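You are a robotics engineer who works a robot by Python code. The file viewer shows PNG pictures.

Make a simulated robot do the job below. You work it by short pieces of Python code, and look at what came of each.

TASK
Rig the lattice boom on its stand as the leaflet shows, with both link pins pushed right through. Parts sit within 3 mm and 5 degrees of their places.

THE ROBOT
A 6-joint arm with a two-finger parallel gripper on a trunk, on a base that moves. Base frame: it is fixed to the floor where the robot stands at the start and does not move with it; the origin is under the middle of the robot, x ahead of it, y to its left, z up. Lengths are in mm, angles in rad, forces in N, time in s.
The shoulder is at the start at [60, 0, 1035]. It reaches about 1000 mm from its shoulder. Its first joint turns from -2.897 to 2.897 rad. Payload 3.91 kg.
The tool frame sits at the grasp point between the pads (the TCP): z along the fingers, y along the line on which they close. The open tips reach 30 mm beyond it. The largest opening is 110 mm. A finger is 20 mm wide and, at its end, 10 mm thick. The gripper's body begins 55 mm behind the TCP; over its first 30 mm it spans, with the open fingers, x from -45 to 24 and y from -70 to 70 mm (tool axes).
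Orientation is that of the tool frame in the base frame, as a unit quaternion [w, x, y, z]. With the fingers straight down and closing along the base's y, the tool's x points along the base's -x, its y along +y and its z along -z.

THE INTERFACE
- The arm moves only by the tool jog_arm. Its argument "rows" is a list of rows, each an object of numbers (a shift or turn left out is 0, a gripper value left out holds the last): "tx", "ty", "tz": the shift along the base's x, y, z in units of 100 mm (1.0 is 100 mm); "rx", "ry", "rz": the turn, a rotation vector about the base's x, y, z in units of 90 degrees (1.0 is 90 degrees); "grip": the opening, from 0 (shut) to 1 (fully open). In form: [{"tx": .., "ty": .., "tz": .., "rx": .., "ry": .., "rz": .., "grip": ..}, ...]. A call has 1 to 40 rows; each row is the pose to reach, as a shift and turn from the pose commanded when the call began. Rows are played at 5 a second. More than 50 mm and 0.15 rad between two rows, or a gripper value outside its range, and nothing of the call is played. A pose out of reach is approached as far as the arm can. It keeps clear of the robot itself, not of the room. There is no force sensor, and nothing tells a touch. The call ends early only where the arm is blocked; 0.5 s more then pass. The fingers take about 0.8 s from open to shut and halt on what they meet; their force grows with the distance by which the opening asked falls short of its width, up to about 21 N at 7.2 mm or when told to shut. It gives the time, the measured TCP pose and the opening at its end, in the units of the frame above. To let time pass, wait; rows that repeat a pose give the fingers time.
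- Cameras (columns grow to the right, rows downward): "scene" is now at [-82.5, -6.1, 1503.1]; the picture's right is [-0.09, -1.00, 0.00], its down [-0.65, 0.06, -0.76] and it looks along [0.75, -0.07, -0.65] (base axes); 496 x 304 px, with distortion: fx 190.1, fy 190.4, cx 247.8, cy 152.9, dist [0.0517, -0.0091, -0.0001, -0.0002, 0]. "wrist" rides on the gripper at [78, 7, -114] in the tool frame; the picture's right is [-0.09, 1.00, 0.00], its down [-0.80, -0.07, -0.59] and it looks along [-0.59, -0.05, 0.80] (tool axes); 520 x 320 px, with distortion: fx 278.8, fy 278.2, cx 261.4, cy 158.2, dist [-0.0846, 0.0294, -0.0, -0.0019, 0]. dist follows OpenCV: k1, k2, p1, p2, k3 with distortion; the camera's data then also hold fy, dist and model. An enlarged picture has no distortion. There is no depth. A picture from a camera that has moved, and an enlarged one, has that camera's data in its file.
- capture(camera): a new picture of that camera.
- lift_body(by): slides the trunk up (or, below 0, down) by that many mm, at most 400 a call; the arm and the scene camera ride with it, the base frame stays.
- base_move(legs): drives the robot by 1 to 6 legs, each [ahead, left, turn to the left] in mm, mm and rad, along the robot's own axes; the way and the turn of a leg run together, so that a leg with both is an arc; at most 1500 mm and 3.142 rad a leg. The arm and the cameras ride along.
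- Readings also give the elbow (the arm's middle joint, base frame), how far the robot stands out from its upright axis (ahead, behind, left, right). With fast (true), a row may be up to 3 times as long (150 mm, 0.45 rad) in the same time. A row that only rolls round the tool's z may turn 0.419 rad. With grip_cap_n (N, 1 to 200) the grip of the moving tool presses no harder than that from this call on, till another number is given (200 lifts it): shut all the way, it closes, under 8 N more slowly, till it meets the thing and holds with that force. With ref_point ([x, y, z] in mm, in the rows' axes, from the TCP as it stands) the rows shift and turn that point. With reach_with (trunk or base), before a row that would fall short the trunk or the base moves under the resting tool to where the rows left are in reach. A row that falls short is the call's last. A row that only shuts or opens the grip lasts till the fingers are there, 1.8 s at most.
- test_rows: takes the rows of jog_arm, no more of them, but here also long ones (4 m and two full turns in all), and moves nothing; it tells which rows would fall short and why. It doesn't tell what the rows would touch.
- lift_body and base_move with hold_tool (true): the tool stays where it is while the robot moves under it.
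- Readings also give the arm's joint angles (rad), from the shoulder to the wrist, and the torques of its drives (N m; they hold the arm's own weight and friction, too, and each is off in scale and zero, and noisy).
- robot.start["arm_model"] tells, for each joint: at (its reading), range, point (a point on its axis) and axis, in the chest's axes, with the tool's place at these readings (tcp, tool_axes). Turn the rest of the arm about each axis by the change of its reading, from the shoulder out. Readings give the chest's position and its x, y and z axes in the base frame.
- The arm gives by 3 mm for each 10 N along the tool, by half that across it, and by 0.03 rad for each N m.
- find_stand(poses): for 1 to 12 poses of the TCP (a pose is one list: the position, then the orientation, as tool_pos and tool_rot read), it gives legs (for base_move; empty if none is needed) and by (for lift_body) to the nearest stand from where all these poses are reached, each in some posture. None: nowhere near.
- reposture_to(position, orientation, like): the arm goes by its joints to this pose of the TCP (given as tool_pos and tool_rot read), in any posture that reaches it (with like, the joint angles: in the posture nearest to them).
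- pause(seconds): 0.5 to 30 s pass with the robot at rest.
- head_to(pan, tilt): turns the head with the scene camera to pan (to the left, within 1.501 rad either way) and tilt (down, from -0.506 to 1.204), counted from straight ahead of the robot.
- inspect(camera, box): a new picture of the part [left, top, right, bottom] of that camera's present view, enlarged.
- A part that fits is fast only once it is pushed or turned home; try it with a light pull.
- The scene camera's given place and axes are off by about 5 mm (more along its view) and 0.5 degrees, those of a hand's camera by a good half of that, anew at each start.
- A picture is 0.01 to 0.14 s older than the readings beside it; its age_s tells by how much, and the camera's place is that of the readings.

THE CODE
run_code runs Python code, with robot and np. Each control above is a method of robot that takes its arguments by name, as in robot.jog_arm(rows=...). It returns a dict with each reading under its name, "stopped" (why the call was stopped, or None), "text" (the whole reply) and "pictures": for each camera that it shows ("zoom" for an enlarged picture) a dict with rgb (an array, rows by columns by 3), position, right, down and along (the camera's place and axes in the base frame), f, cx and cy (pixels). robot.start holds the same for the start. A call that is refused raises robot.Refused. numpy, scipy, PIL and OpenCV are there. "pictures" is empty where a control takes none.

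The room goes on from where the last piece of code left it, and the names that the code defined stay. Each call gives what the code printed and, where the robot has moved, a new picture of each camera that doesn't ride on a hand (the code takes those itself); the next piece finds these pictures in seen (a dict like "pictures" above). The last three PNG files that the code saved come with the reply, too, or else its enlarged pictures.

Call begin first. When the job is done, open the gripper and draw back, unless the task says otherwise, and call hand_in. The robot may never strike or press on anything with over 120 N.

Request:
begin()

```text
The code runs in /workdir/runs/start0.
t: 0.0
tool_pos: [389.0, 305.4, 1112.1]
tool_rot: [0.001, 0.0, 1.0, -0.001]
gripper_width: 109.9
joint angles: [-0.894, 0.365, 0.0, 1.457, 0.0, 1.319, 0.894]
joint torques: [-0.91, -13.6, -0.57, -8.34, -0.87, 0.13, -0.1]
elbow: [126.3, 81.0, 1454.9]
trunk travel left (down, up): [-450.0, 90.0]
robot x, y, heading: [-0.8, -0.9, 0.0]
stands out: [439.0, 280.0, 399.0, 280.0]
chest position: [-0.6, 0.3, 1035.0]
chest axes: [[1.0, 0.0, -0.0004], [0.0, 1.0, -0.001], [0.0004, 0.001, 1.0]]
head pan, tilt: [-0.086, 0.71]
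at 0 s; pictures: scene
```

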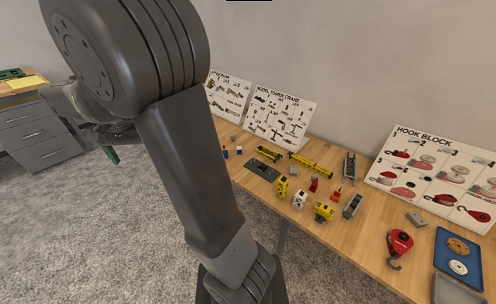

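```python
print(robot.start.keys())
print(robot.start['arm_model'])
print(robot.start['text'])
from PIL import Image
r=robot.capture(camera='wrist')
print({k:v for k,v in r['pictures']['wrist'].items() if k!='rgb'})
Image.fromarray(r['pictures']['wrist']['rgb']).save('w.png')
r=robot.inspect(camera='scene',box=[190,60,380,230])
print({k:v for k,v in r['pictures']['zoom'].items() if k!='rgb'}, r['pictures']['zoom']['rgb'].shape)
Image.fromarray(r['pictures']['zoom']['rgb']).save('z.png')
```

```text
dict_keys(['stopped', 'text', 't', 'tool_pos', 'tool_rot', 'gripper_width', 'joint angles', 'joint torques', 'elbow', 'trunk travel left (down, up)', 'robot x, y, heading', 'stands out', 'chest position', 'chest axes', 'head pan, tilt', 'pictures', 'arm_model'])
{'at': [-0.89308, 0.3653, 0.0, 1.45683, 0.0, 1.31947, 0.89308], 'range': [[-2.86234, 2.86234], [-1.46608, 2.05949], [0.0, 0.0], [0.03491, 2.6529], [-2.86234, 2.86234], [-2.00713, 2.00713], [-3.00197, 3.00197]], 'point': [[59.7, -0.8, -179.9], [59.6, -1.0, 0.1], [88.5, 34.8, 120.7], [126.5, 81.9, 419.7], [188.7, 159.2, 342.8], [388.1, 303.2, 282.1], [388.1, 303.2, 212.1]], 'axis': [[0.0004, 0.001, -1.0], [-0.779, 0.627, 0.0003], [0.0, 0.0, 0.0], [-0.779, 0.627, 0.0003], [0.6074, 0.7548, -0.2477], [-0.779, 0.627, 0.0003], [0.0004, 0.001, -1.0]], 'slides': [False, False, False, False, False, False, False], 'tcp': [388.2, 303.4, 77.1], 'tool_axes': [[-1.0, -0.0001, -0.0004], [-0.0001, 1.0, 0.001], [0.0004, 0.001, -1.0]]}
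t: 0.0
tool_pos: [389.0, 305.4, 1112.1]
tool_rot: [0.001, 0.0, 1.0, -0.001]
gripper_width: 109.9
joint angles: [-0.894, 0.365, 0.0, 1.457, 0.0, 1.319, 0.894]
joint torques: [-0.91, -13.6, -0.57, -8.34, -0.87, 0.13, -0.1]
elbow: [126.3, 81.0, 1454.9]
trunk travel left (down, up): [-450.0, 90.0]
robot x, y, heading: [-0.8, -0.9, 0.0]
stands out: [439.0, 280.0, 399.0, 280.0]
chest position: [-0.6, 0.3, 1035.0]
chest axes: [[1.0, 0.0, -0.0004], [0.0, 1.0, -0.001], [0.0004, 0.001, 1.0]]
head pan, tilt: [-0.086, 0.71]
{'position': array([ 310.8,  312.4, 1226.2]), 'right': array([8.760e-02, 9.961e-01, 5.000e-04]), 'down': array([ 0.8011, -0.0708,  0.5943]), 'along': array([ 0.592 , -0.0516, -0.8042]), 'f': 278.8, 'cx': 261.4, 'cy': 158.2, 'fy': 278.2, 'dist': array([-0.0846,  0.0294, -0.    , -0.0019,  0.    ]), 'model': 'radial', 'age_s': 0.035}
{'position': array([ -82.5,   -6.1, 1503.1]), 'right': array([-0.0856, -0.9963,  0.001 ]), 'down': array([-0.6502,  0.0551, -0.7577]), 'along': array([ 0.7549, -0.0655, -0.6526]), 'f': 345.9, 'cx': 182.6, 'cy': 166.3, 'age_s': 0.036} (305, 496, 3)
at 0 s; pictures: w.png, z.png
```

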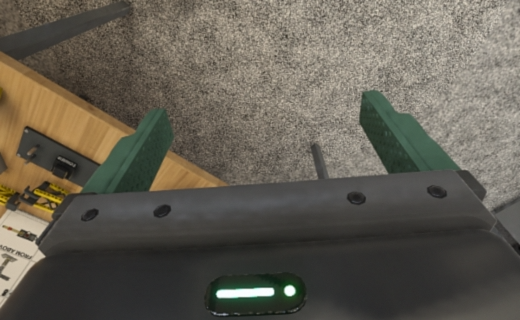

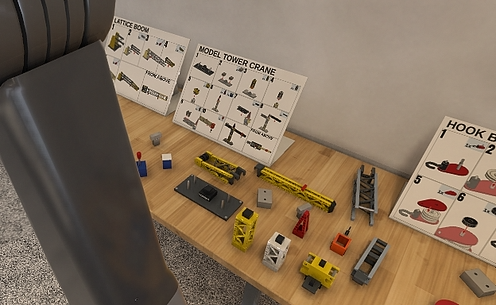

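```python
import cv2, json
from scipy.spatial.transform import Rotation as Rot
def save(p,name,scale=1):
    im=Image.fromarray(p['rgb'])
    if scale!=1: im=im.resize((int(im.width*scale),int(im.height*scale)),Image.LANCZOS)
    im.save(name)
r=robot.head_to(pan=0.7,tilt=0.6); print(r['pictures'].keys())
r=robot.capture(camera='scene'); save(r['pictures']['scene'],'a.png',2)
r=robot.head_to(pan=-0.7,tilt=0.7)
r=robot.capture(camera='scene'); save(r['pictures']['scene'],'b.png',2)
r=robot.head_to(pan=0.0,tilt=0.7)
```

```text
dict_keys([])
at 5 s; pictures: scene, a.png, b.png
```

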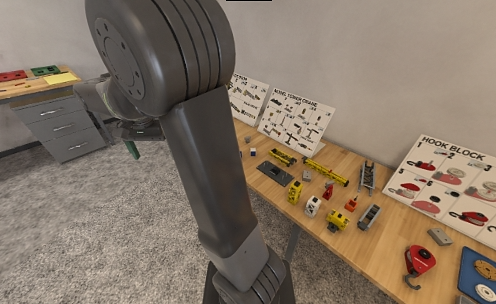

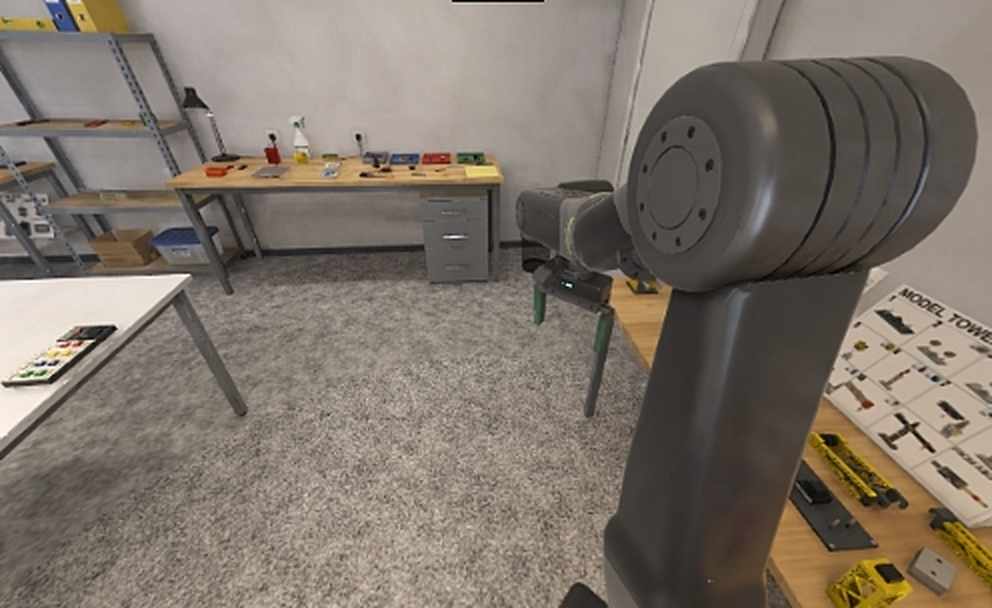

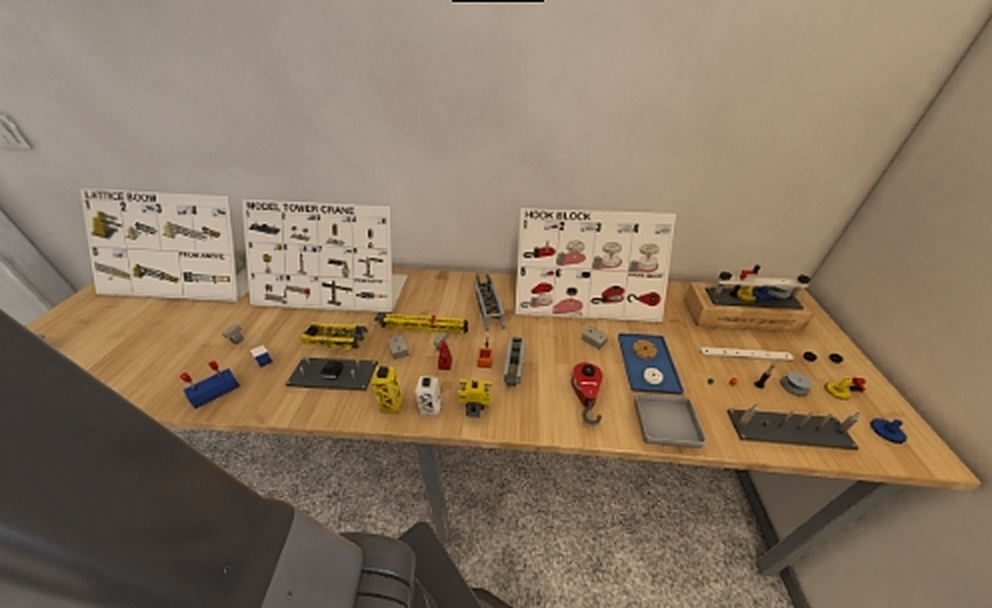

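```python
def cam_R(p): return np.stack([p['right'],p['down'],p['along']],1).astype(float)
def Kof(p): return np.array([[p['f'],0,p['cx']],[0,p.get('fy',p['f']),p['cy']],[0,0,1.]])
def ray(p,u,v):
    d=np.array(p['dist'],float) if p.get('dist') is not None else np.zeros(5)
    xy=cv2.undistortPointsIter(np.array([[[u,v]]],float),Kof(p),d,None,None,(3,50,1e-9))[0,0]
    w=cam_R(p)@np.array([xy[0],xy[1],1.]); return w/np.linalg.norm(w)
def onz(p,u,v,z):
    w=ray(p,u,v); o=np.array(p['position'],float); return o+w*(z-o[2])/w[2]
def proj(p,X):
    X=np.atleast_2d(np.array(X,float)); Xc=(X-np.array(p['position']))@np.linalg.inv(cam_R(p)).T
    d=np.array(p['dist'],float) if p.get('dist') is not None else np.zeros(5)
    uv,_=cv2.projectPoints(Xc,np.zeros(3),np.zeros(3),Kof(p),d); return uv[:,0]
def tri(obs):
    A=np.zeros((3,3));b=np.zeros(3)
    for p,u,v in obs:
        w=ray(p,u,v);M=np.eye(3)-np.outer(w,w);A+=M;b+=M@np.array(p['position'],float)
    X=np.linalg.solve(A,b)
    return X,[np.round(proj(p,X)[0]-[u,v],1).tolist() for p,u,v in obs]
np.set_printoptions(precision=3,suppress=True,linewidth=160)
robot.head_to(pan=-0.7,tilt=0.7)
pb=robot.capture(camera='scene')['pictures']['scene']
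for z in (750,850):
    print(z)
    for uv in [(160,427),(970,487),(420,446),(100,288),(815,285),(210,390),(335,372)]:
        print(uv,onz(pb,uv[0]/2,uv[1]/2,z))
print('leg',onz(pb,767/2,570/2,0))
r=robot.inspect(camera='scene',box=[30,85,130,160]); save(r['pictures']['zoom'],'z.png',2)
```

```text
750
(160, 427) [737.566 190.514 750.   ]
(970, 487) [-404.857 -977.736  750.   ]
(420, 446) [ 331.037 -210.137  750.   ]
(100, 288) [1436.706  256.417  750.   ]
(815, 285) [    5.022 -1477.18    750.   ]
(210, 390) [780.643  90.727 750.   ]
(335, 372) [ 643.702 -153.022  750.   ]
850
(160, 427) [626.178 157.952 850.   ]
(970, 487) [-364.73  -855.357  850.   ]
(420, 446) [ 273.565 -189.562  850.   ]
(100, 288) [1232.594  215.115  850.   ]
(815, 285) [   -9.212 -1288.562   850.   ]
(210, 390) [663.542  71.4   850.   ]
(335, 372) [ 544.763 -140.022  850.   ]
leg [ -346.364 -1020.905     0.   ]
at 6 s; pictures: scene, z.png
```

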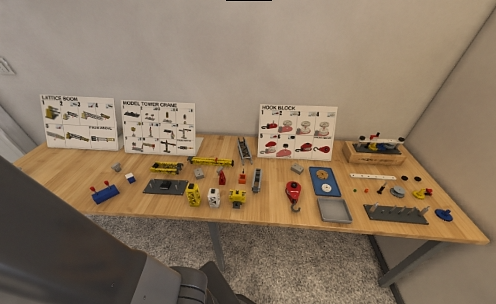

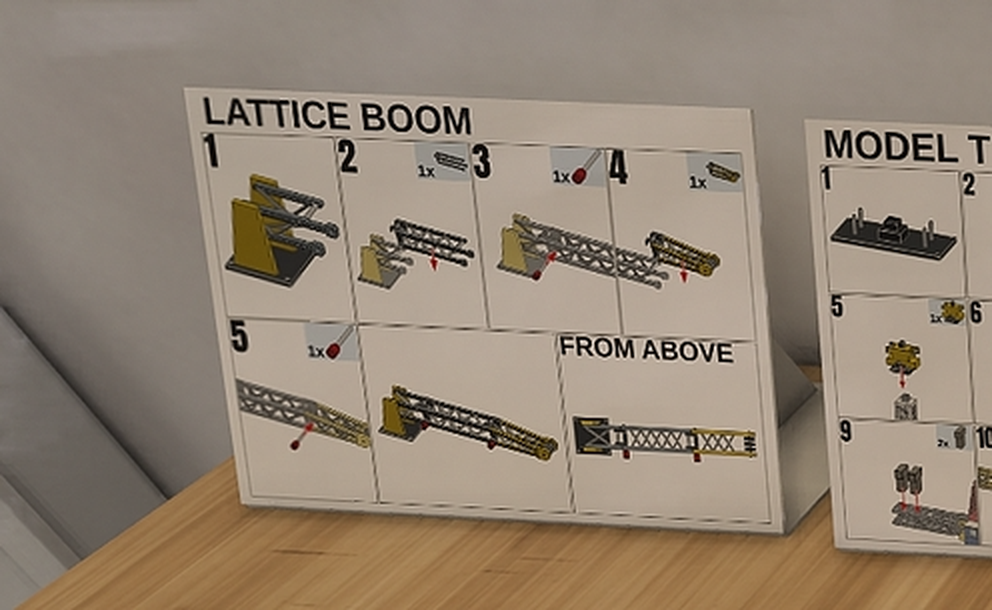

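```python
r=robot.base_move(legs=[[-70,70,0],[594,607,0],[0,0,-0.775]]); print(r['text'])
robot.head_to(pan=-0.15,tilt=0.75)
p1=robot.capture(camera='scene')['pictures']['scene']; save(p1,'a.png',2)
```

```text
t: 13.7
tool_pos: [1023.6, 592.6, 1111.1]
tool_rot: [0.0, 0.39, 0.921, -0.001]
gripper_width: 109.9
joint angles: [-0.894, 0.365, 0.0, 1.456, 0.0, 1.321, 0.894]
joint torques: [-1.48, -13.54, -0.65, -8.16, -0.98, 0.19, -0.1]
elbow: [681.3, 624.5, 1456.4]
trunk travel left (down, up): [-450.0, 90.0]
robot x, y, heading: [534.8, 657.8, -0.799]
stands out: [439.0, 280.0, 399.0, 280.0]
chest position: [534.8, 659.5, 1034.9]
chest axes: [[0.6961, -0.718, -0.0003], [0.718, 0.6961, -0.001], [0.0009, 0.0004, 1.0]]
head pan, tilt: [-0.7, 0.702]
at 15 s; pictures: scene, a.png
```

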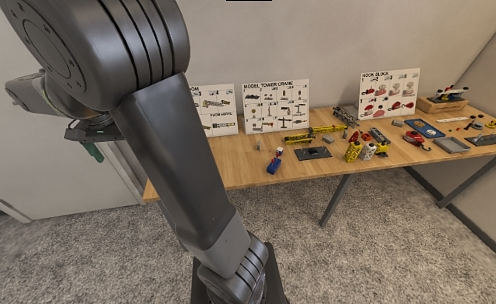

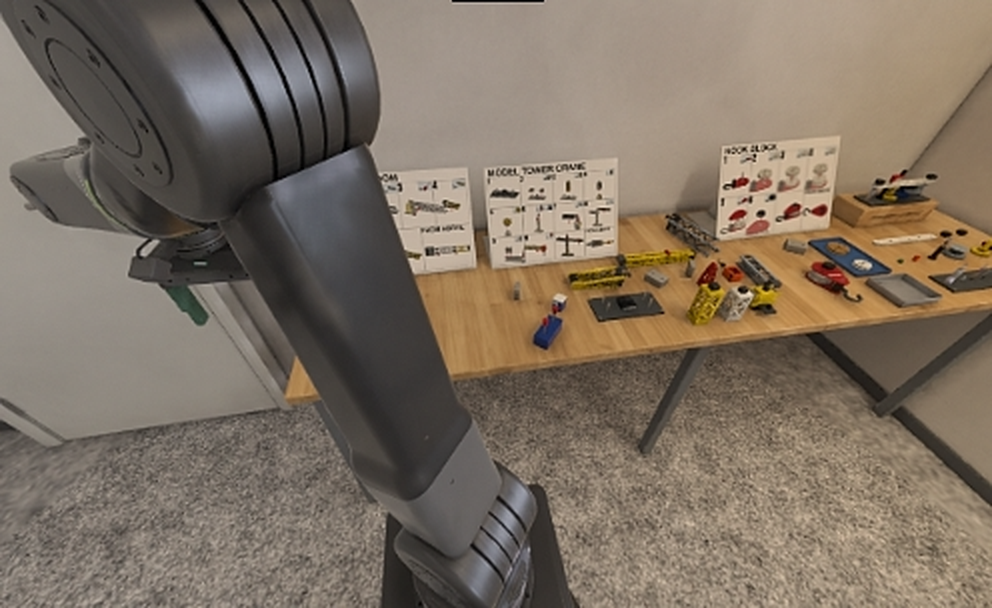

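```python
S={}
def upd(r):
    S['r']=r; S['p']=np.array(r['tool_pos'],float); q=r['tool_rot']; S['R']=Rot.from_quat([q[1],q[2],q[3],q[0]]); return r
def quat(R):
    q=R.as_quat(); return [float(q[3]),float(q[0]),float(q[1]),float(q[2])]
def brief(r):
    print('t',r['t'],'pos',r['tool_pos'],'rot',r['tool_rot'],'w',r['gripper_width'],'stop',r['stopped']); print('  q',r['joint angles'],'tq',r['joint torques'])
def mkrows(way,p0,R0,step=40,astep=0.12,g=None):
    rows=[];pp,RR=p0,R0
    for p,R in way:
        p=np.array(p,float); dv=(R*RR.inv()).as_rotvec()
        n=max(1,int(np.ceil(max(np.linalg.norm(p-pp)/step,np.linalg.norm(dv)/astep))))
        for i in range(1,n+1):
            pi=pp+(p-pp)*i/n; Ri=Rot.from_rotvec(dv*i/n)*RR
            t=(pi-p0)/100; rv=(Ri*R0.inv()).as_rotvec()/(np.pi/2)
            row=dict(tx=float(t[0]),ty=float(t[1]),tz=float(t[2]),rx=float(rv[0]),ry=float(rv[1]),rz=float(rv[2]))
            if g is not None: row['grip']=g
            rows.append(row)
        pp,RR=p,R
    return rows
r=upd(robot.pause(seconds=0.5))
sh=np.array(r['chest position'])+60*np.array([np.cos(-0.799),np.sin(-0.799),0])
way=[]
for a in np.linspace(0,0.9,10)[1:]:
    Q=Rot.from_rotvec([0,0,a]); way.append((sh+Q.apply(S['p']-sh),Q*S['R']))
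rows=mkrows(way,S['p'],S['R'],step=48)
print(robot.test_rows(rows=rows)['text'])
r=upd(robot.jog_arm(rows=rows)); brief(r)
robot.head_to(pan=0.0,tilt=0.7)
p2=robot.capture(camera='scene')['pictures']['scene']; save(p2,'a.png',2)
```

```text
every row is in reach
t 18.4 pos [872.2, 949.9, 1110.8] rot [-0.002, -0.048, 0.999, -0.002] w 109.9 stop None
  q [-1.791, 0.36, 0.0, 1.464, 0.002, 1.321, 0.894] tq [-0.43, -13.64, -0.52, -8.3, -0.85, 0.12, -0.09]
at 20 s; pictures: scene, a.png
```

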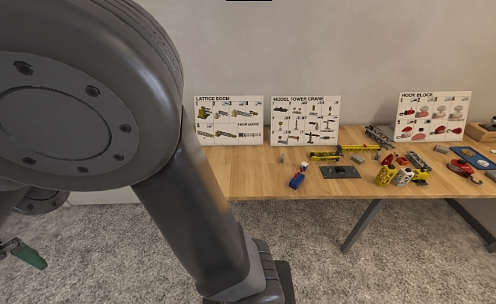

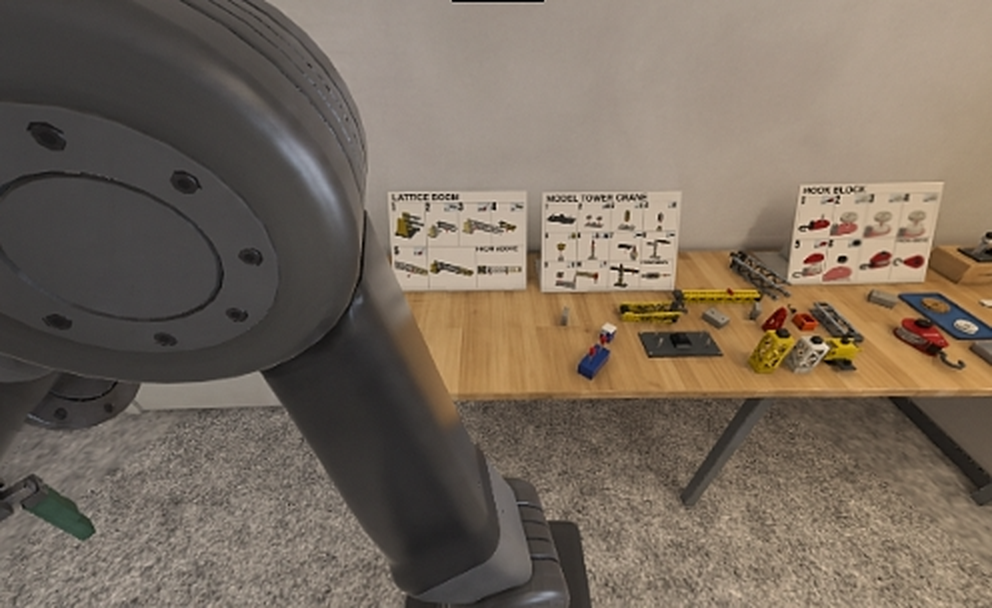

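```python
d=S['p']-sh; d[2]=0; d/=np.linalg.norm(d)
rows=mkrows([(S['p']+d*280+[0,0,-60],S['R'])],S['p'],S['R'],step=48)
print(robot.test_rows(rows=rows)['text'])
r=upd(robot.jog_arm(rows=rows)); brief(r)
p2=robot.capture(camera='scene')['pictures']['scene']; save(p2,'a.png',2)
```

```text
every row is in reach
t 21.2 pos [1060.1, 1161.9, 1052.1] rot [-0.002, -0.049, 0.999, -0.002] w 109.9 stop None
  q [-1.733, 1.1, 0.0, 0.374, 0.0, 1.67, 0.836] tq [-1.49, -27.88, -0.59, -8.47, -0.96, 0.07, -0.1]
at 21 s; pictures: scene, a.png
```

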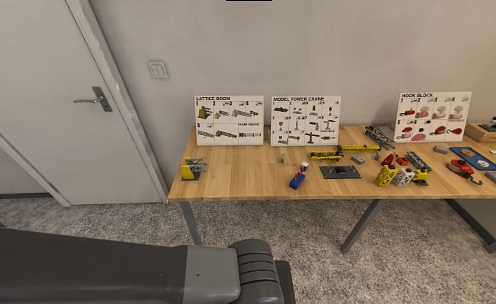

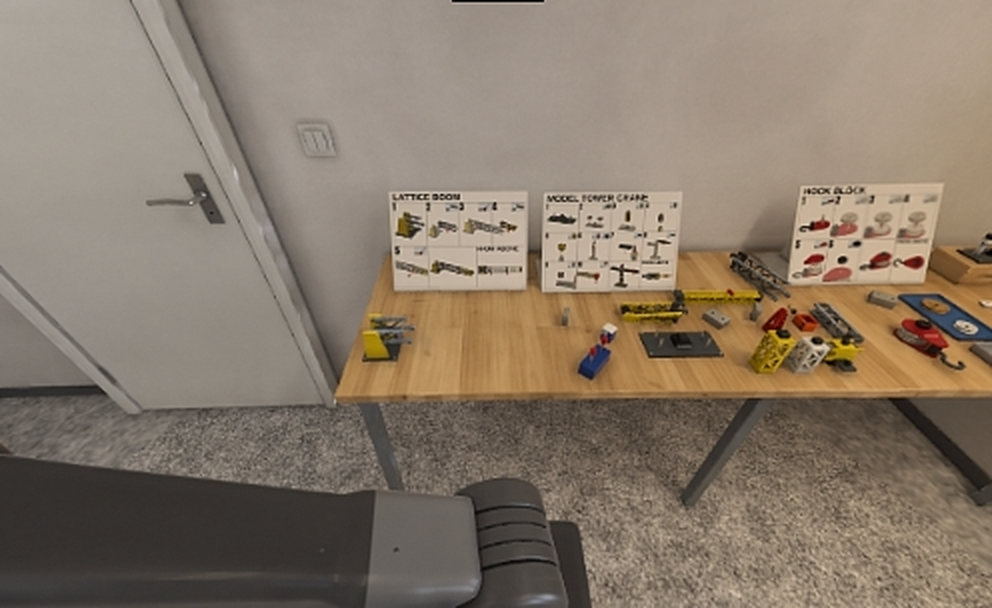

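```python
def zoom(cam,box,name=None,scale=2):
    p=robot.inspect(camera=cam,box=box)['pictures']['zoom']
    if name: save(p,name,scale)
    return p
z1=zoom('scene',[190,94,270,147],'a.png',2.5)
z2=zoom('scene',[165,145,235,190],'b.png')
z3=zoom('scene',[275,120,415,200],'c.png',2.5)
```

```text
at 21 s; pictures: a.png, b.png, c.png
```

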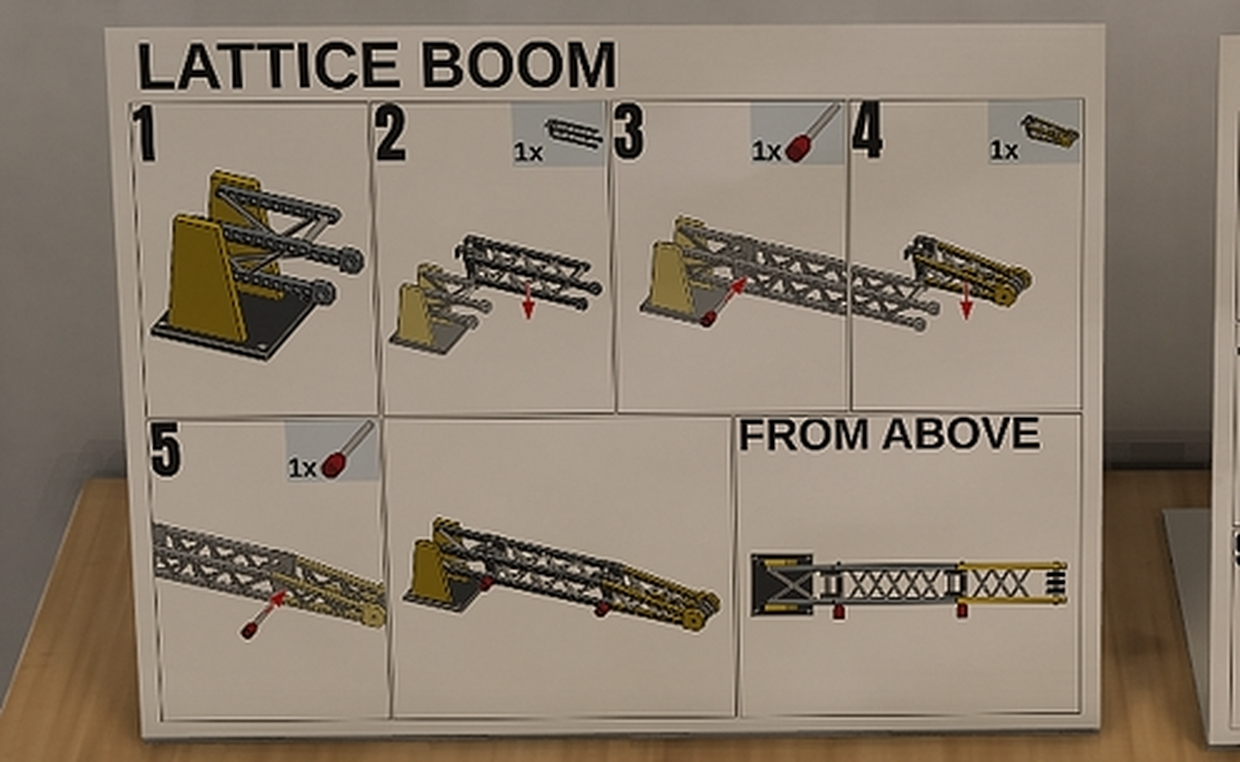

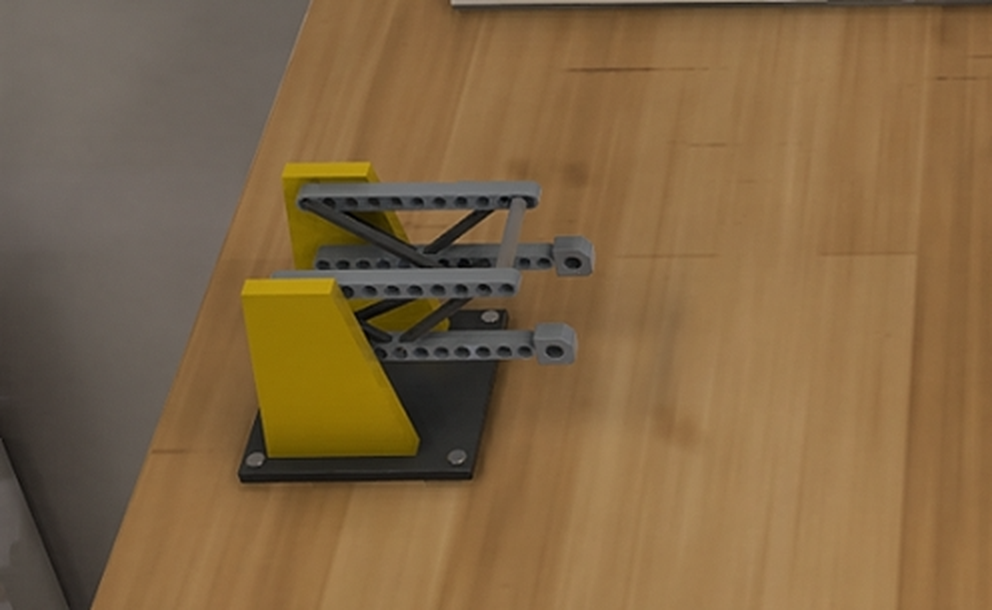

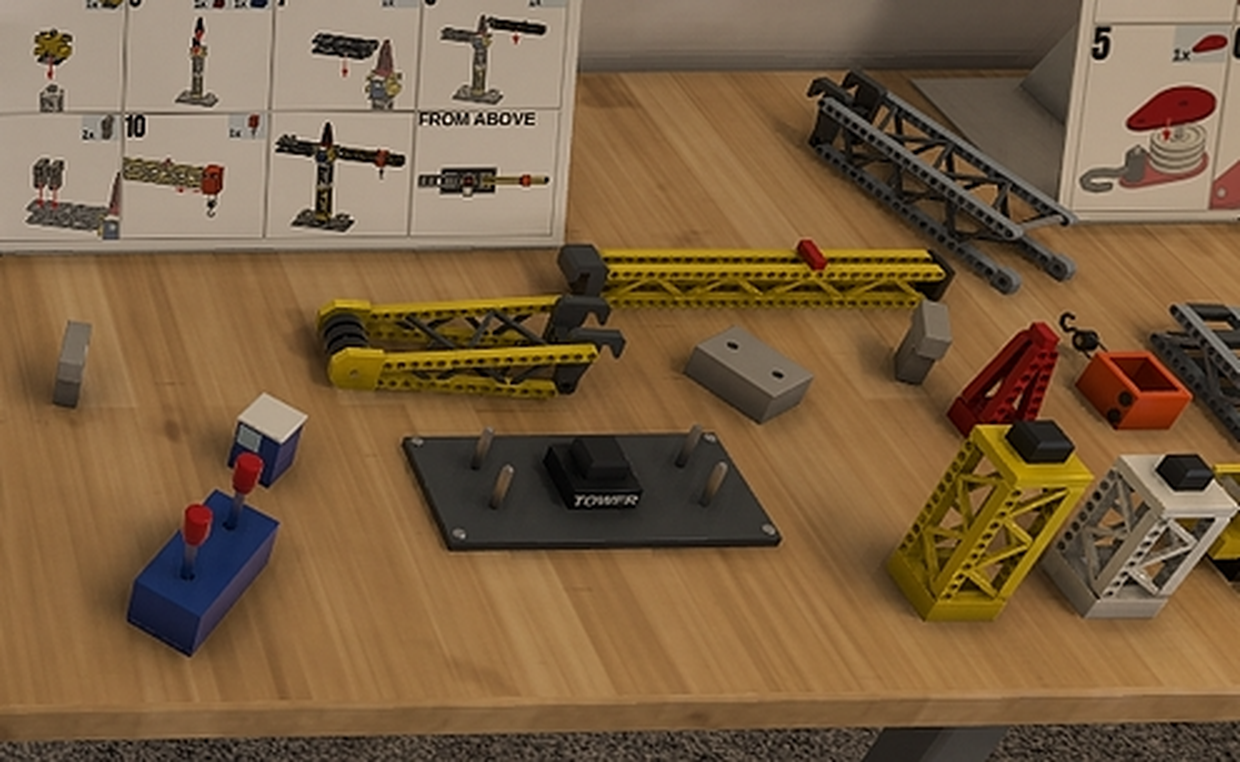

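```python
z1=zoom('scene',[212,100,262,124],'a.png',2.5)
z2=zoom('scene',[196,120,262,146],'b.png',2.5)
z3=zoom('scene',[360,120,400,152],'c.png',2.5)
```

```text
at 21 s; pictures: a.png, b.png, c.png
```

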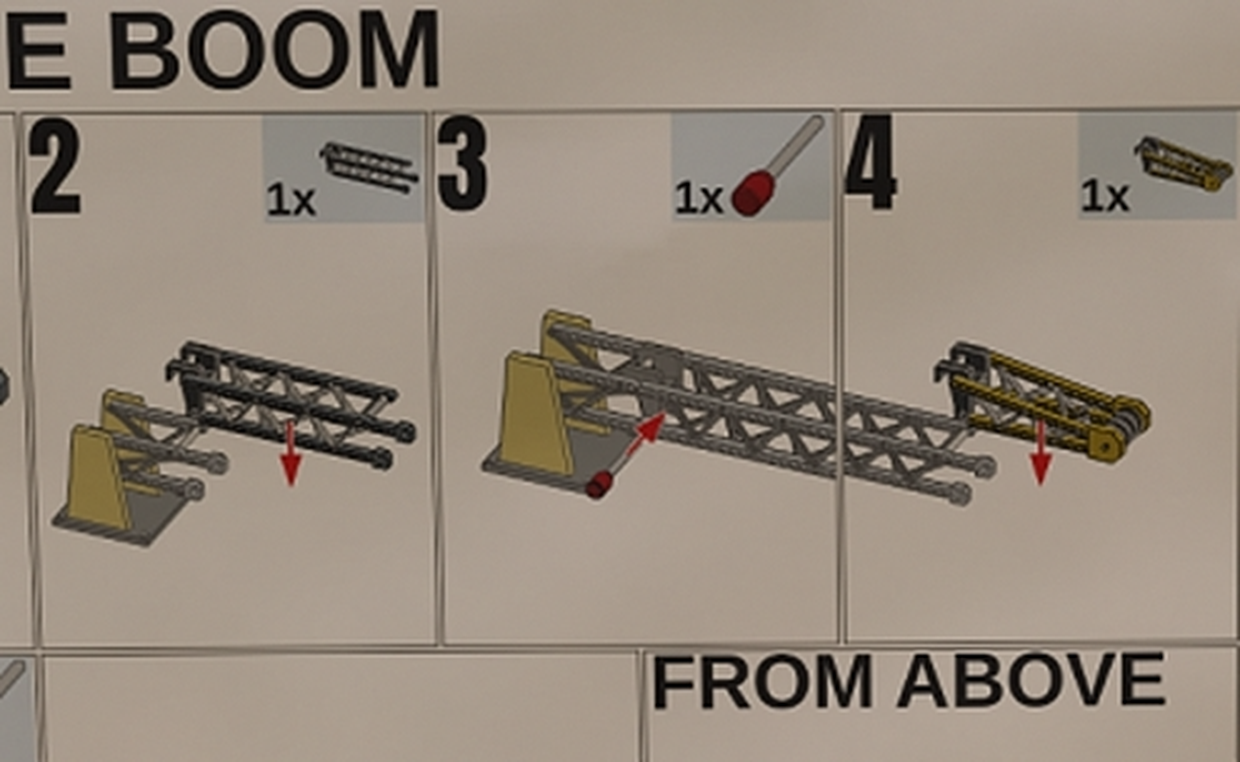

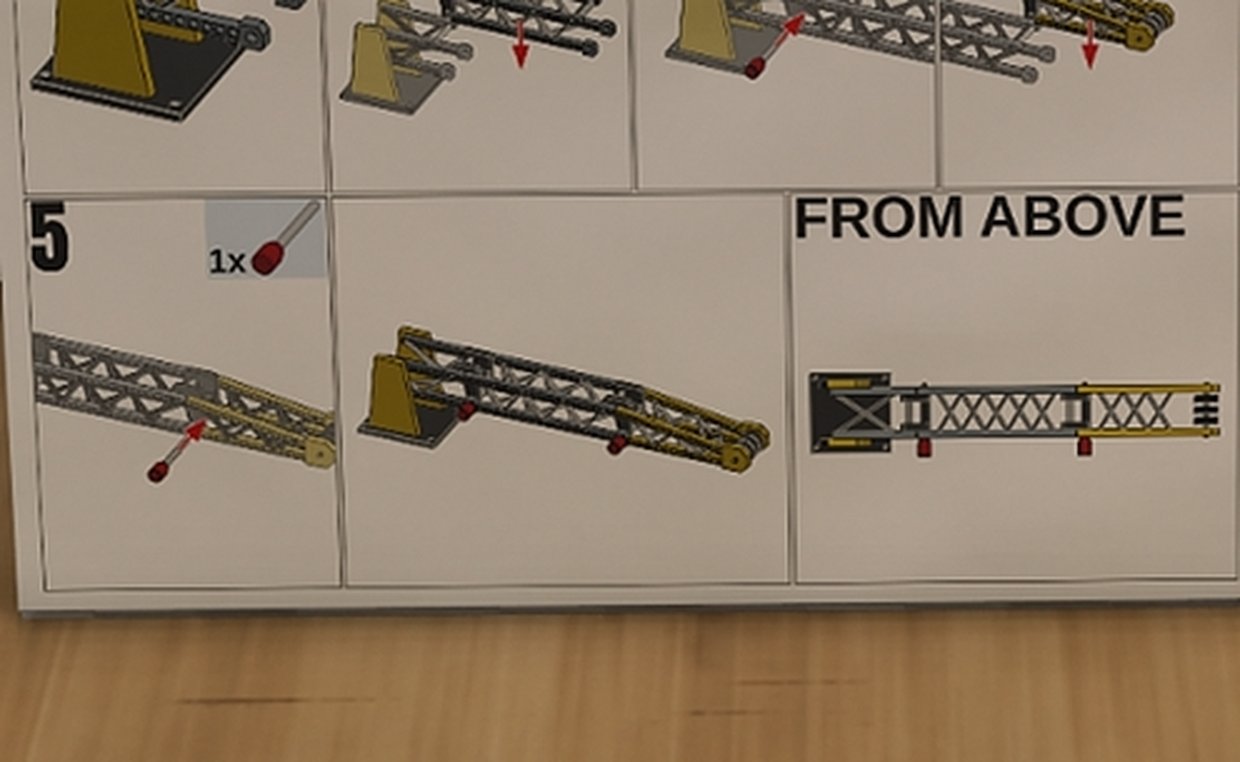

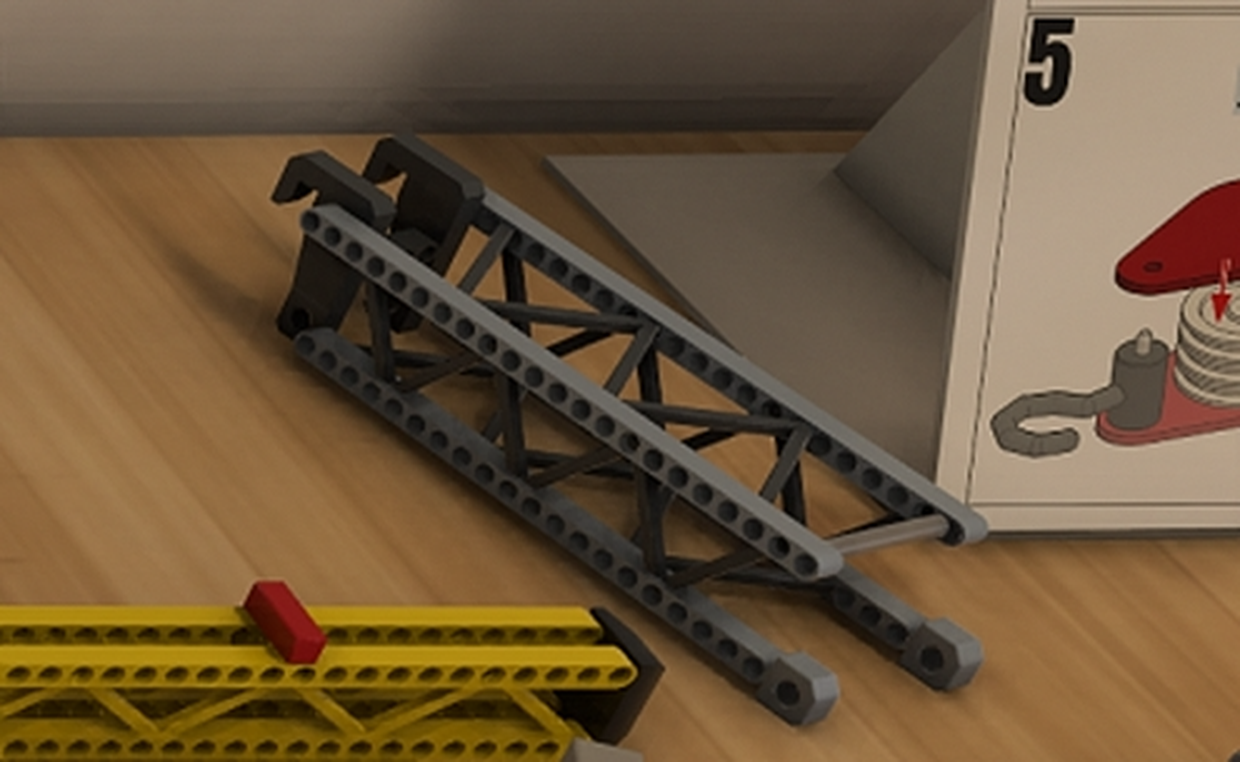

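```python
for a,b in [((286,386),(648,358)),((375,391),(724,357)),((378,361),(708,332)),((300,357),(640,332)),((95,295),(395,291)),((238,301),(526,290)),((80,187),(388,191))]:
    print(tri([(pb,a[0]/2,a[1]/2),(p2,b[0]/2,b[1]/2)]))
```

```text
(array([666.507, -46.183, 758.299]), [[-0.0, 0.4], [-0.1, -0.3]])
(array([ 529.684, -203.487,  743.208]), [[-0.0, 0.1], [-0.0, -0.1]])
(array([ 594.349, -247.767,  762.235]), [[-0.0, 0.3], [-0.1, -0.3]])
(array([ 722.69 , -102.376,  774.402]), [[-0.0, 0.2], [-0.0, -0.2]])
(array([1363.092,  260.918,  769.881]), [[-0.0, -0.0], [0.0, 0.0]])
(array([1081.999,  -42.222,  761.393]), [[0.0, 0.3], [-0.0, -0.3]])
(array([1482.768,  151.573, 1028.109]), [[0.2, 0.5], [-0.1, -0.4]])
at 21 s; pictures: none, as the robot has not moved
```

```python
A=onz(p2,336/2,399/2,757);B=onz(p2,985/2,393/2,757);print(A,B)
e=B-A; print(np.arctan2(e[1],e[0]))
th=np.arctan2(e[1],e[0])+np.pi/2; print(th)
# table frame: X into table, Y left, origin at front-left corner
th=-0.79; RT=Rot.from_rotvec([0,0,th]); OT=np.array([A[0],A[1],0]).round()
def T(p): return RT.inv().apply(np.array(p,float)-OT)
def W(p): return RT.apply(np.array(p,float))+OT
for n,uv in dict(standFL=(361,361),standFR=(397,361),pinblock=(590,378),headL=(622,320),headR=(680,320),midfront=(783,297),midback=(733,268),leafL=(395,291),leafR=(526,290),leaf2R=(676,293),leaf3L=(793,284),back=(700,251),edgeR=(985,393)).items():
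    print(n,T(onz(p2,uv[0]/2,uv[1]/2,757)))
print('robot',T([534.8,657.8,0]))
```

```text
[1129.065  585.935  757.   ] [  71.594 -484.67   757.   ]
-2.350023229042887
-0.7792269022479905
standFL [117.365 -26.783 757.   ]
standFR [ 116.132 -119.262  757.   ]
pinblock [  56.356 -609.529  757.   ]
headL [ 270.265 -745.738  757.   ]
headR [ 269.432 -912.403  757.   ]
midfront [  373.223 -1262.499   757.   ]
midback [  532.077 -1189.302   757.   ]
leafL [412.819 -57.07  757.   ]
leafR [ 415.618 -476.148  757.   ]
leaf2R [ 396.171 -948.064  757.   ]
leaf3L [  439.229 -1331.555   757.   ]
back [  642.281 -1124.886   757.   ]
edgeR [   16.303 -1504.718   757.   ]
robot [-469.228 -371.556    0.   ]
at 21 s; pictures: none, as the robot has not moved
```

```python
th=-0.779; RT=Rot.from_rotvec([0,0,th])
R_DOWN=Rot.from_matrix(np.array([[-1,0,0],[0,1,0],[0,0,-1.]]).T)
def Rtool(yaw=0,tilt=0,roll=0):
    # table frame. tool z tilted from vertical by tilt toward azimuth yaw; roll about tool z (0: camera on the under/back side)
    return Rot.from_euler('z',yaw,degrees=True)*Rot.from_euler('y',-tilt,degrees=True)*R_DOWN*Rot.from_euler('z',roll,degrees=True)
CMD={'p':None,'R':None}
def cur():
    return T(S['p']),RT.inv()*S['R']
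def go(way,step=45,astep=0.13,g=None,test=True,quiet=False,**kw):
    # way: list of (pos,Rot) in the table frame
    if isinstance(way,tuple): way=[way]
    p0=CMD['p'] if CMD['p'] is not None else S['p']; R0=CMD['R'] if CMD['R'] is not None else S['R']
    wb=[(W(p),RT*R) for p,R in way]
    rows=mkrows(wb,p0,R0,step,astep,g)
    assert len(rows)<=40,len(rows)
    if test:
        t=robot.test_rows(rows=rows)['text']
        if 'every row is in reach' not in t: print(t); raise RuntimeError('reach')
    r=upd(robot.jog_arm(rows=rows,**kw))
    CMD['p'],CMD['R']=wb[-1]
    e=T(S['p'])-np.array(way[-1][0]); ea=((RT.inv()*S['R'])*way[-1][1].inv()).as_rotvec()
    if r['stopped']: CMD['p']=CMD['R']=None
    if not quiet or r['stopped']: print('at',T(S['p']).round(1),'err',e.round(1),np.degrees(ea).round(2),'w',r['gripper_width'],'stop',r['stopped'],'q',r['joint angles'])
    return r
def resync(): CMD['p']=CMD['R']=None
CAMP=np.array([78,7,-114.])
def look(target,R,dist,ang=23):
    d=np.array([-np.sin(np.radians(ang)),-0.04,np.cos(np.radians(ang))]); d/=np.linalg.norm(d)
    return (np.array(target,float)-R.apply(CAMP+d*dist),R)
PICS={}
def shot(name,box=None,scale=2,file=None):
    r=robot.capture(camera='wrist') if box is None else robot.inspect(camera='wrist',box=box)
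    p=r['pictures']['wrist' if box is None else 'zoom']
    p['tp']=S['p'].copy(); p['tR']=S['R']; PICS[name]=p
    if scale: save(p,file or name+'.png',scale)
    return p
# kinematics
AM=robot.start['arm_model']
def fk(q):
    M=np.eye(4); pts=[]
    for i in range(7):
        if i==2: continue
        a=np.array(AM['axis'][i]);a/=np.linalg.norm(a);p=np.array(AM['point'][i])
        pts.append((M@np.r_[p,1])[:3])
        R=Rot.from_rotvec(a*(q[i]-AM['at'][i])).as_matrix();N=np.eye(4);N[:3,:3]=R;N[:3,3]=p-R@p;M=M@N
    return (M@np.r_[AM['tcp'],1])[:3],Rot.from_matrix(M[:3,:3]@np.array(AM['tool_axes']).T),pts
print(cur()[0],cur()[1].as_euler('xyz',degrees=True))
shT=T(sh); p,R=cur()
way=[(p+RT.inv().apply(-d*280)+[0,0,50],R)]
p1_=way[0][0]
for a in np.linspace(0,-1.2,8)[1:]:
    Q=Rot.from_rotvec([0,0,a]); way.append((shT+Q.apply(p1_-shT),Q*R))
go(way)
go(look([165,-150,820],Rtool(0,0),330))
shot('s1')
```

```text
[-453.639  361.413 1052.1  ] [-179.782   -0.24  -129.751]
at [  -9.2 -183.5 1100.4] err [-3.7 -2.  -1.7] [-0.12 -0.24 -0.05] w 109.9 stop None q [-0.593, 0.372, 0.0, 1.482, -0.002, 1.292, 0.894]
at [ 115.  -147.  1010.9] err [ 0.9 -3.2  1.4] [0.17 0.19 0.07] w 109.9 stop None q [-0.527, 0.73, 0.0, 1.196, 0.002, 1.215, 0.501]
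at 28 s; pictures: scene, s1.png
```

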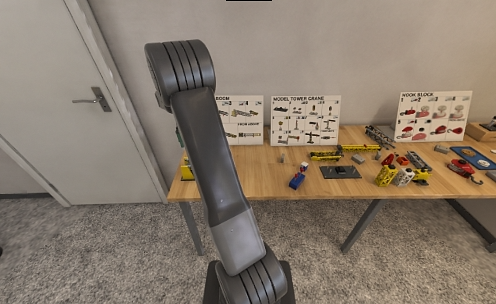

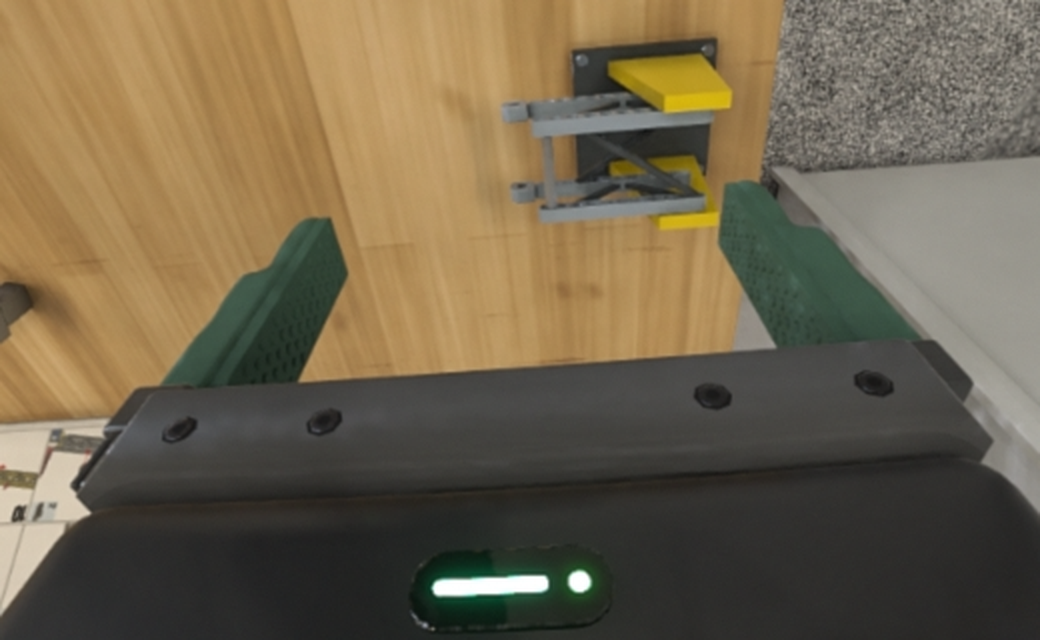

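```python
def zat(name,X,half=45,scale=2,file=None):
    p=robot.capture(camera='wrist')['pictures']['wrist']; u,v=proj(p,W(X))[0]
    hw=half;hh=half*320/520
    u=np.clip(u,hw,520-hw);v=np.clip(v,hh,320-hh)
    return shot(name,[float(u-hw),float(v-hh),float(u+hw),float(v+hh)],scale,file)
r=upd(robot.pause(seconds=0.5)); print(T(S['p']))
C=[165,-115,830]
go(look(C,Rtool(0,-15),260)); upd(robot.pause(seconds=0.5));print(T(S['p'])); zat('s2',C,80)
go(look(C,Rtool(0,25),250)); upd(robot.pause(seconds=0.5));print(T(S['p'])); zat('s3',C,80)
go(look(C,Rtool(50,20),250)); upd(robot.pause(seconds=0.5));print(T(S['p'])); zat('s4',C,80)
print({k:v for k,v in PICS['s4'].items() if k!='rgb'},PICS['s4']['rgb'].shape)
```

```text
[ 115.169 -146.97  1010.5  ]
at [ 173.8 -111.8  958.2] err [-0.9 -0.2  1.2] [ 0.03 -0.22  0.08] w 109.9 stop None q [-0.492, 1.045, 0.0, 0.75, 0.117, 1.576, 0.457]
[ 173.943 -111.848  957.9  ]
at [  98.5 -115.3  927.3] err [ 0.2 -3.2  0.5] [ 0.29 -0.1   0.13] w 109.9 stop None q [-0.663, 0.744, 0.0, 1.646, -0.6, 0.463, 1.147]
[  98.472 -115.254  927.1  ]
at [ 123.9 -160.5  932.4] err [-1.5 -3.   0.2] [0.31 0.23 0.41] w 109.9 stop None q [-0.44, 0.744, 0.0, 1.431, 0.258, 0.668, -0.641]
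[ 124.701 -160.183  932.7  ]
{'position': array([ 992.2,  378. , 1012.7]), 'right': array([-0.017,  0.999,  0.038]), 'down': array([ 0.553, -0.022,  0.833]), 'along': array([ 0.833,  0.035, -0.552]), 'f': 885.4, 'cx': 257.8, 'cy': 366.8, 'age_s': 0.032, 'tp': array([1105.2,  384.4,  932.7]), 'tR': Rotation.from_matrix(array([[-0.935, -0.101,  0.341],
                            [-0.092,  0.995,  0.041],
                            [-0.344,  0.007, -0.939]]))} (321, 520, 3)
at 35 s; pictures: scene, s2.png, s3.png, s4.png
```

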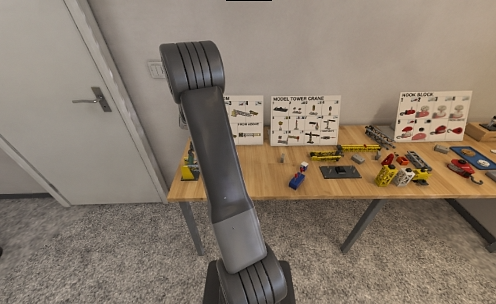

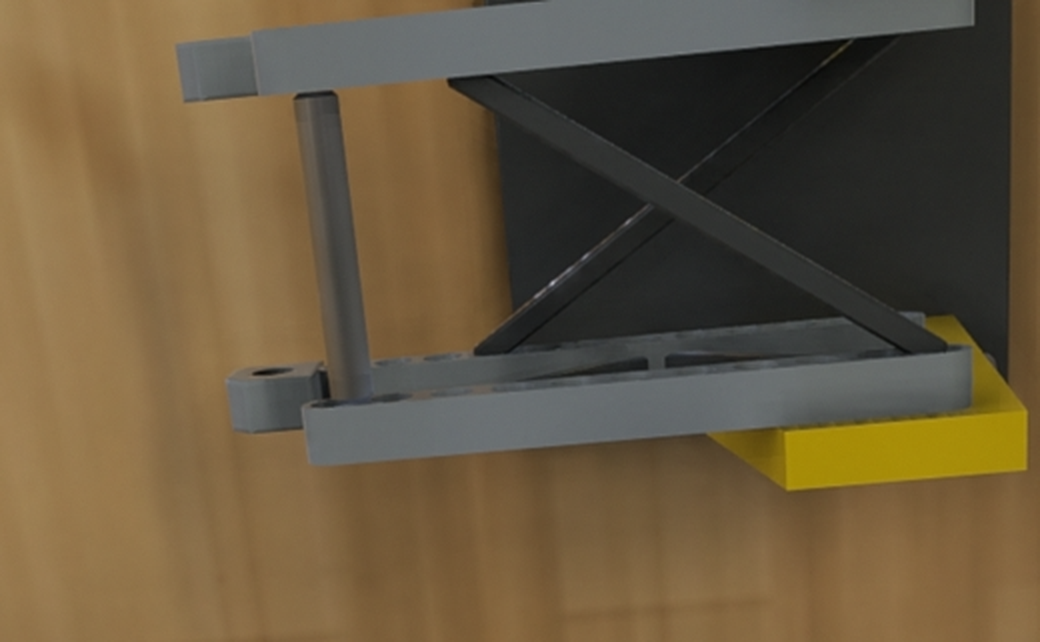

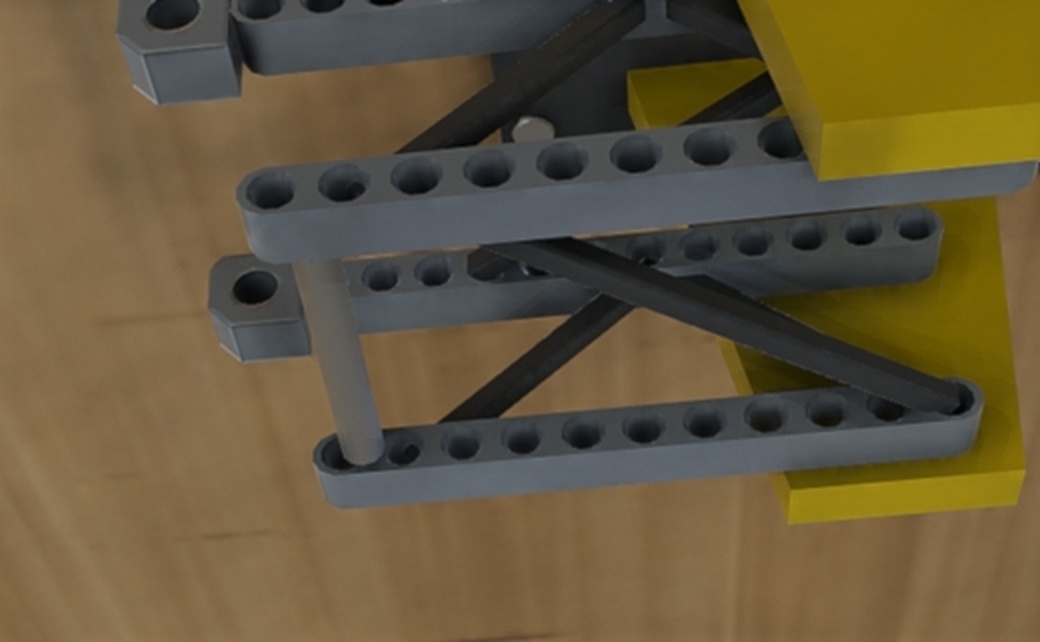

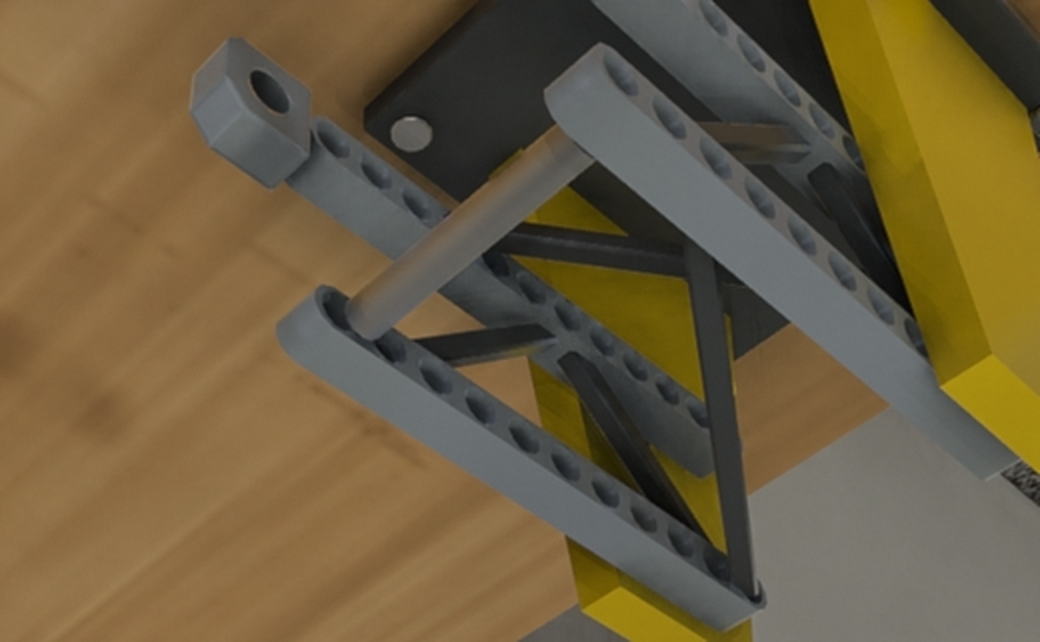

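```python
def tri2(lst,sc=2):
    X,res=tri([(PICS[n],(u+0.5)/sc-0.5,(v+0.5)/sc-0.5) for n,u,v in lst]); return T(X).round(2),res
print('farlug inner',tri2([('s2',272,371),('s3',255,287),('s4',270,92)]))
print('far plate top',tri2([('s2',787,490),('s3',789,523),('s1',660,229)]))
print('far plate top2',tri2([('s2',1026,469),('s3',1018,503)]))
print('near plate top in',tri2([('s3',818,180),('s4',941,386),('s1',665,111)]))
print('near plate top out',tri2([('s3',822,123),('s4',991,354),('s1',665,95)]))
print('screw',tri2([('s3',533,129),('s4',411,133)]))
print('bar far end',tri2([('s3',362,452),('s4',366,322)]))
```

```text
farlug inner (array([ 171.67, -154.32,  810.48]), [[0.1, 1.1], [-2.8, -3.3], [0.9, 4.0]])
far plate top (array([186.23, -79.22, 851.15]), [[2.7, -0.8], [0.2, 0.2], [-0.7, 0.1]])
far plate top2 (array([186.1 , -47.63, 850.85]), [[1.1, -0.2], [-1.0, -0.0]])
near plate top in (array([122.6 , -79.66, 849.19]), [[0.5, -5.7], [1.1, 4.2], [-0.9, 0.6]])
near plate top out (array([114.89, -79.88, 849.04]), [[0.2, -5.4], [1.0, 3.8], [-0.8, 0.6]])
screw (array([ 190.08, -111.86,  763.26]), [[-1.2, -2.2], [-0.3, 2.5]])
bar far end (array([ 170.75, -138.17,  843.18]), [[-2.2, -3.9], [-0.5, 4.7]])
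at 35 s; pictures: none, as the robot has not moved
```

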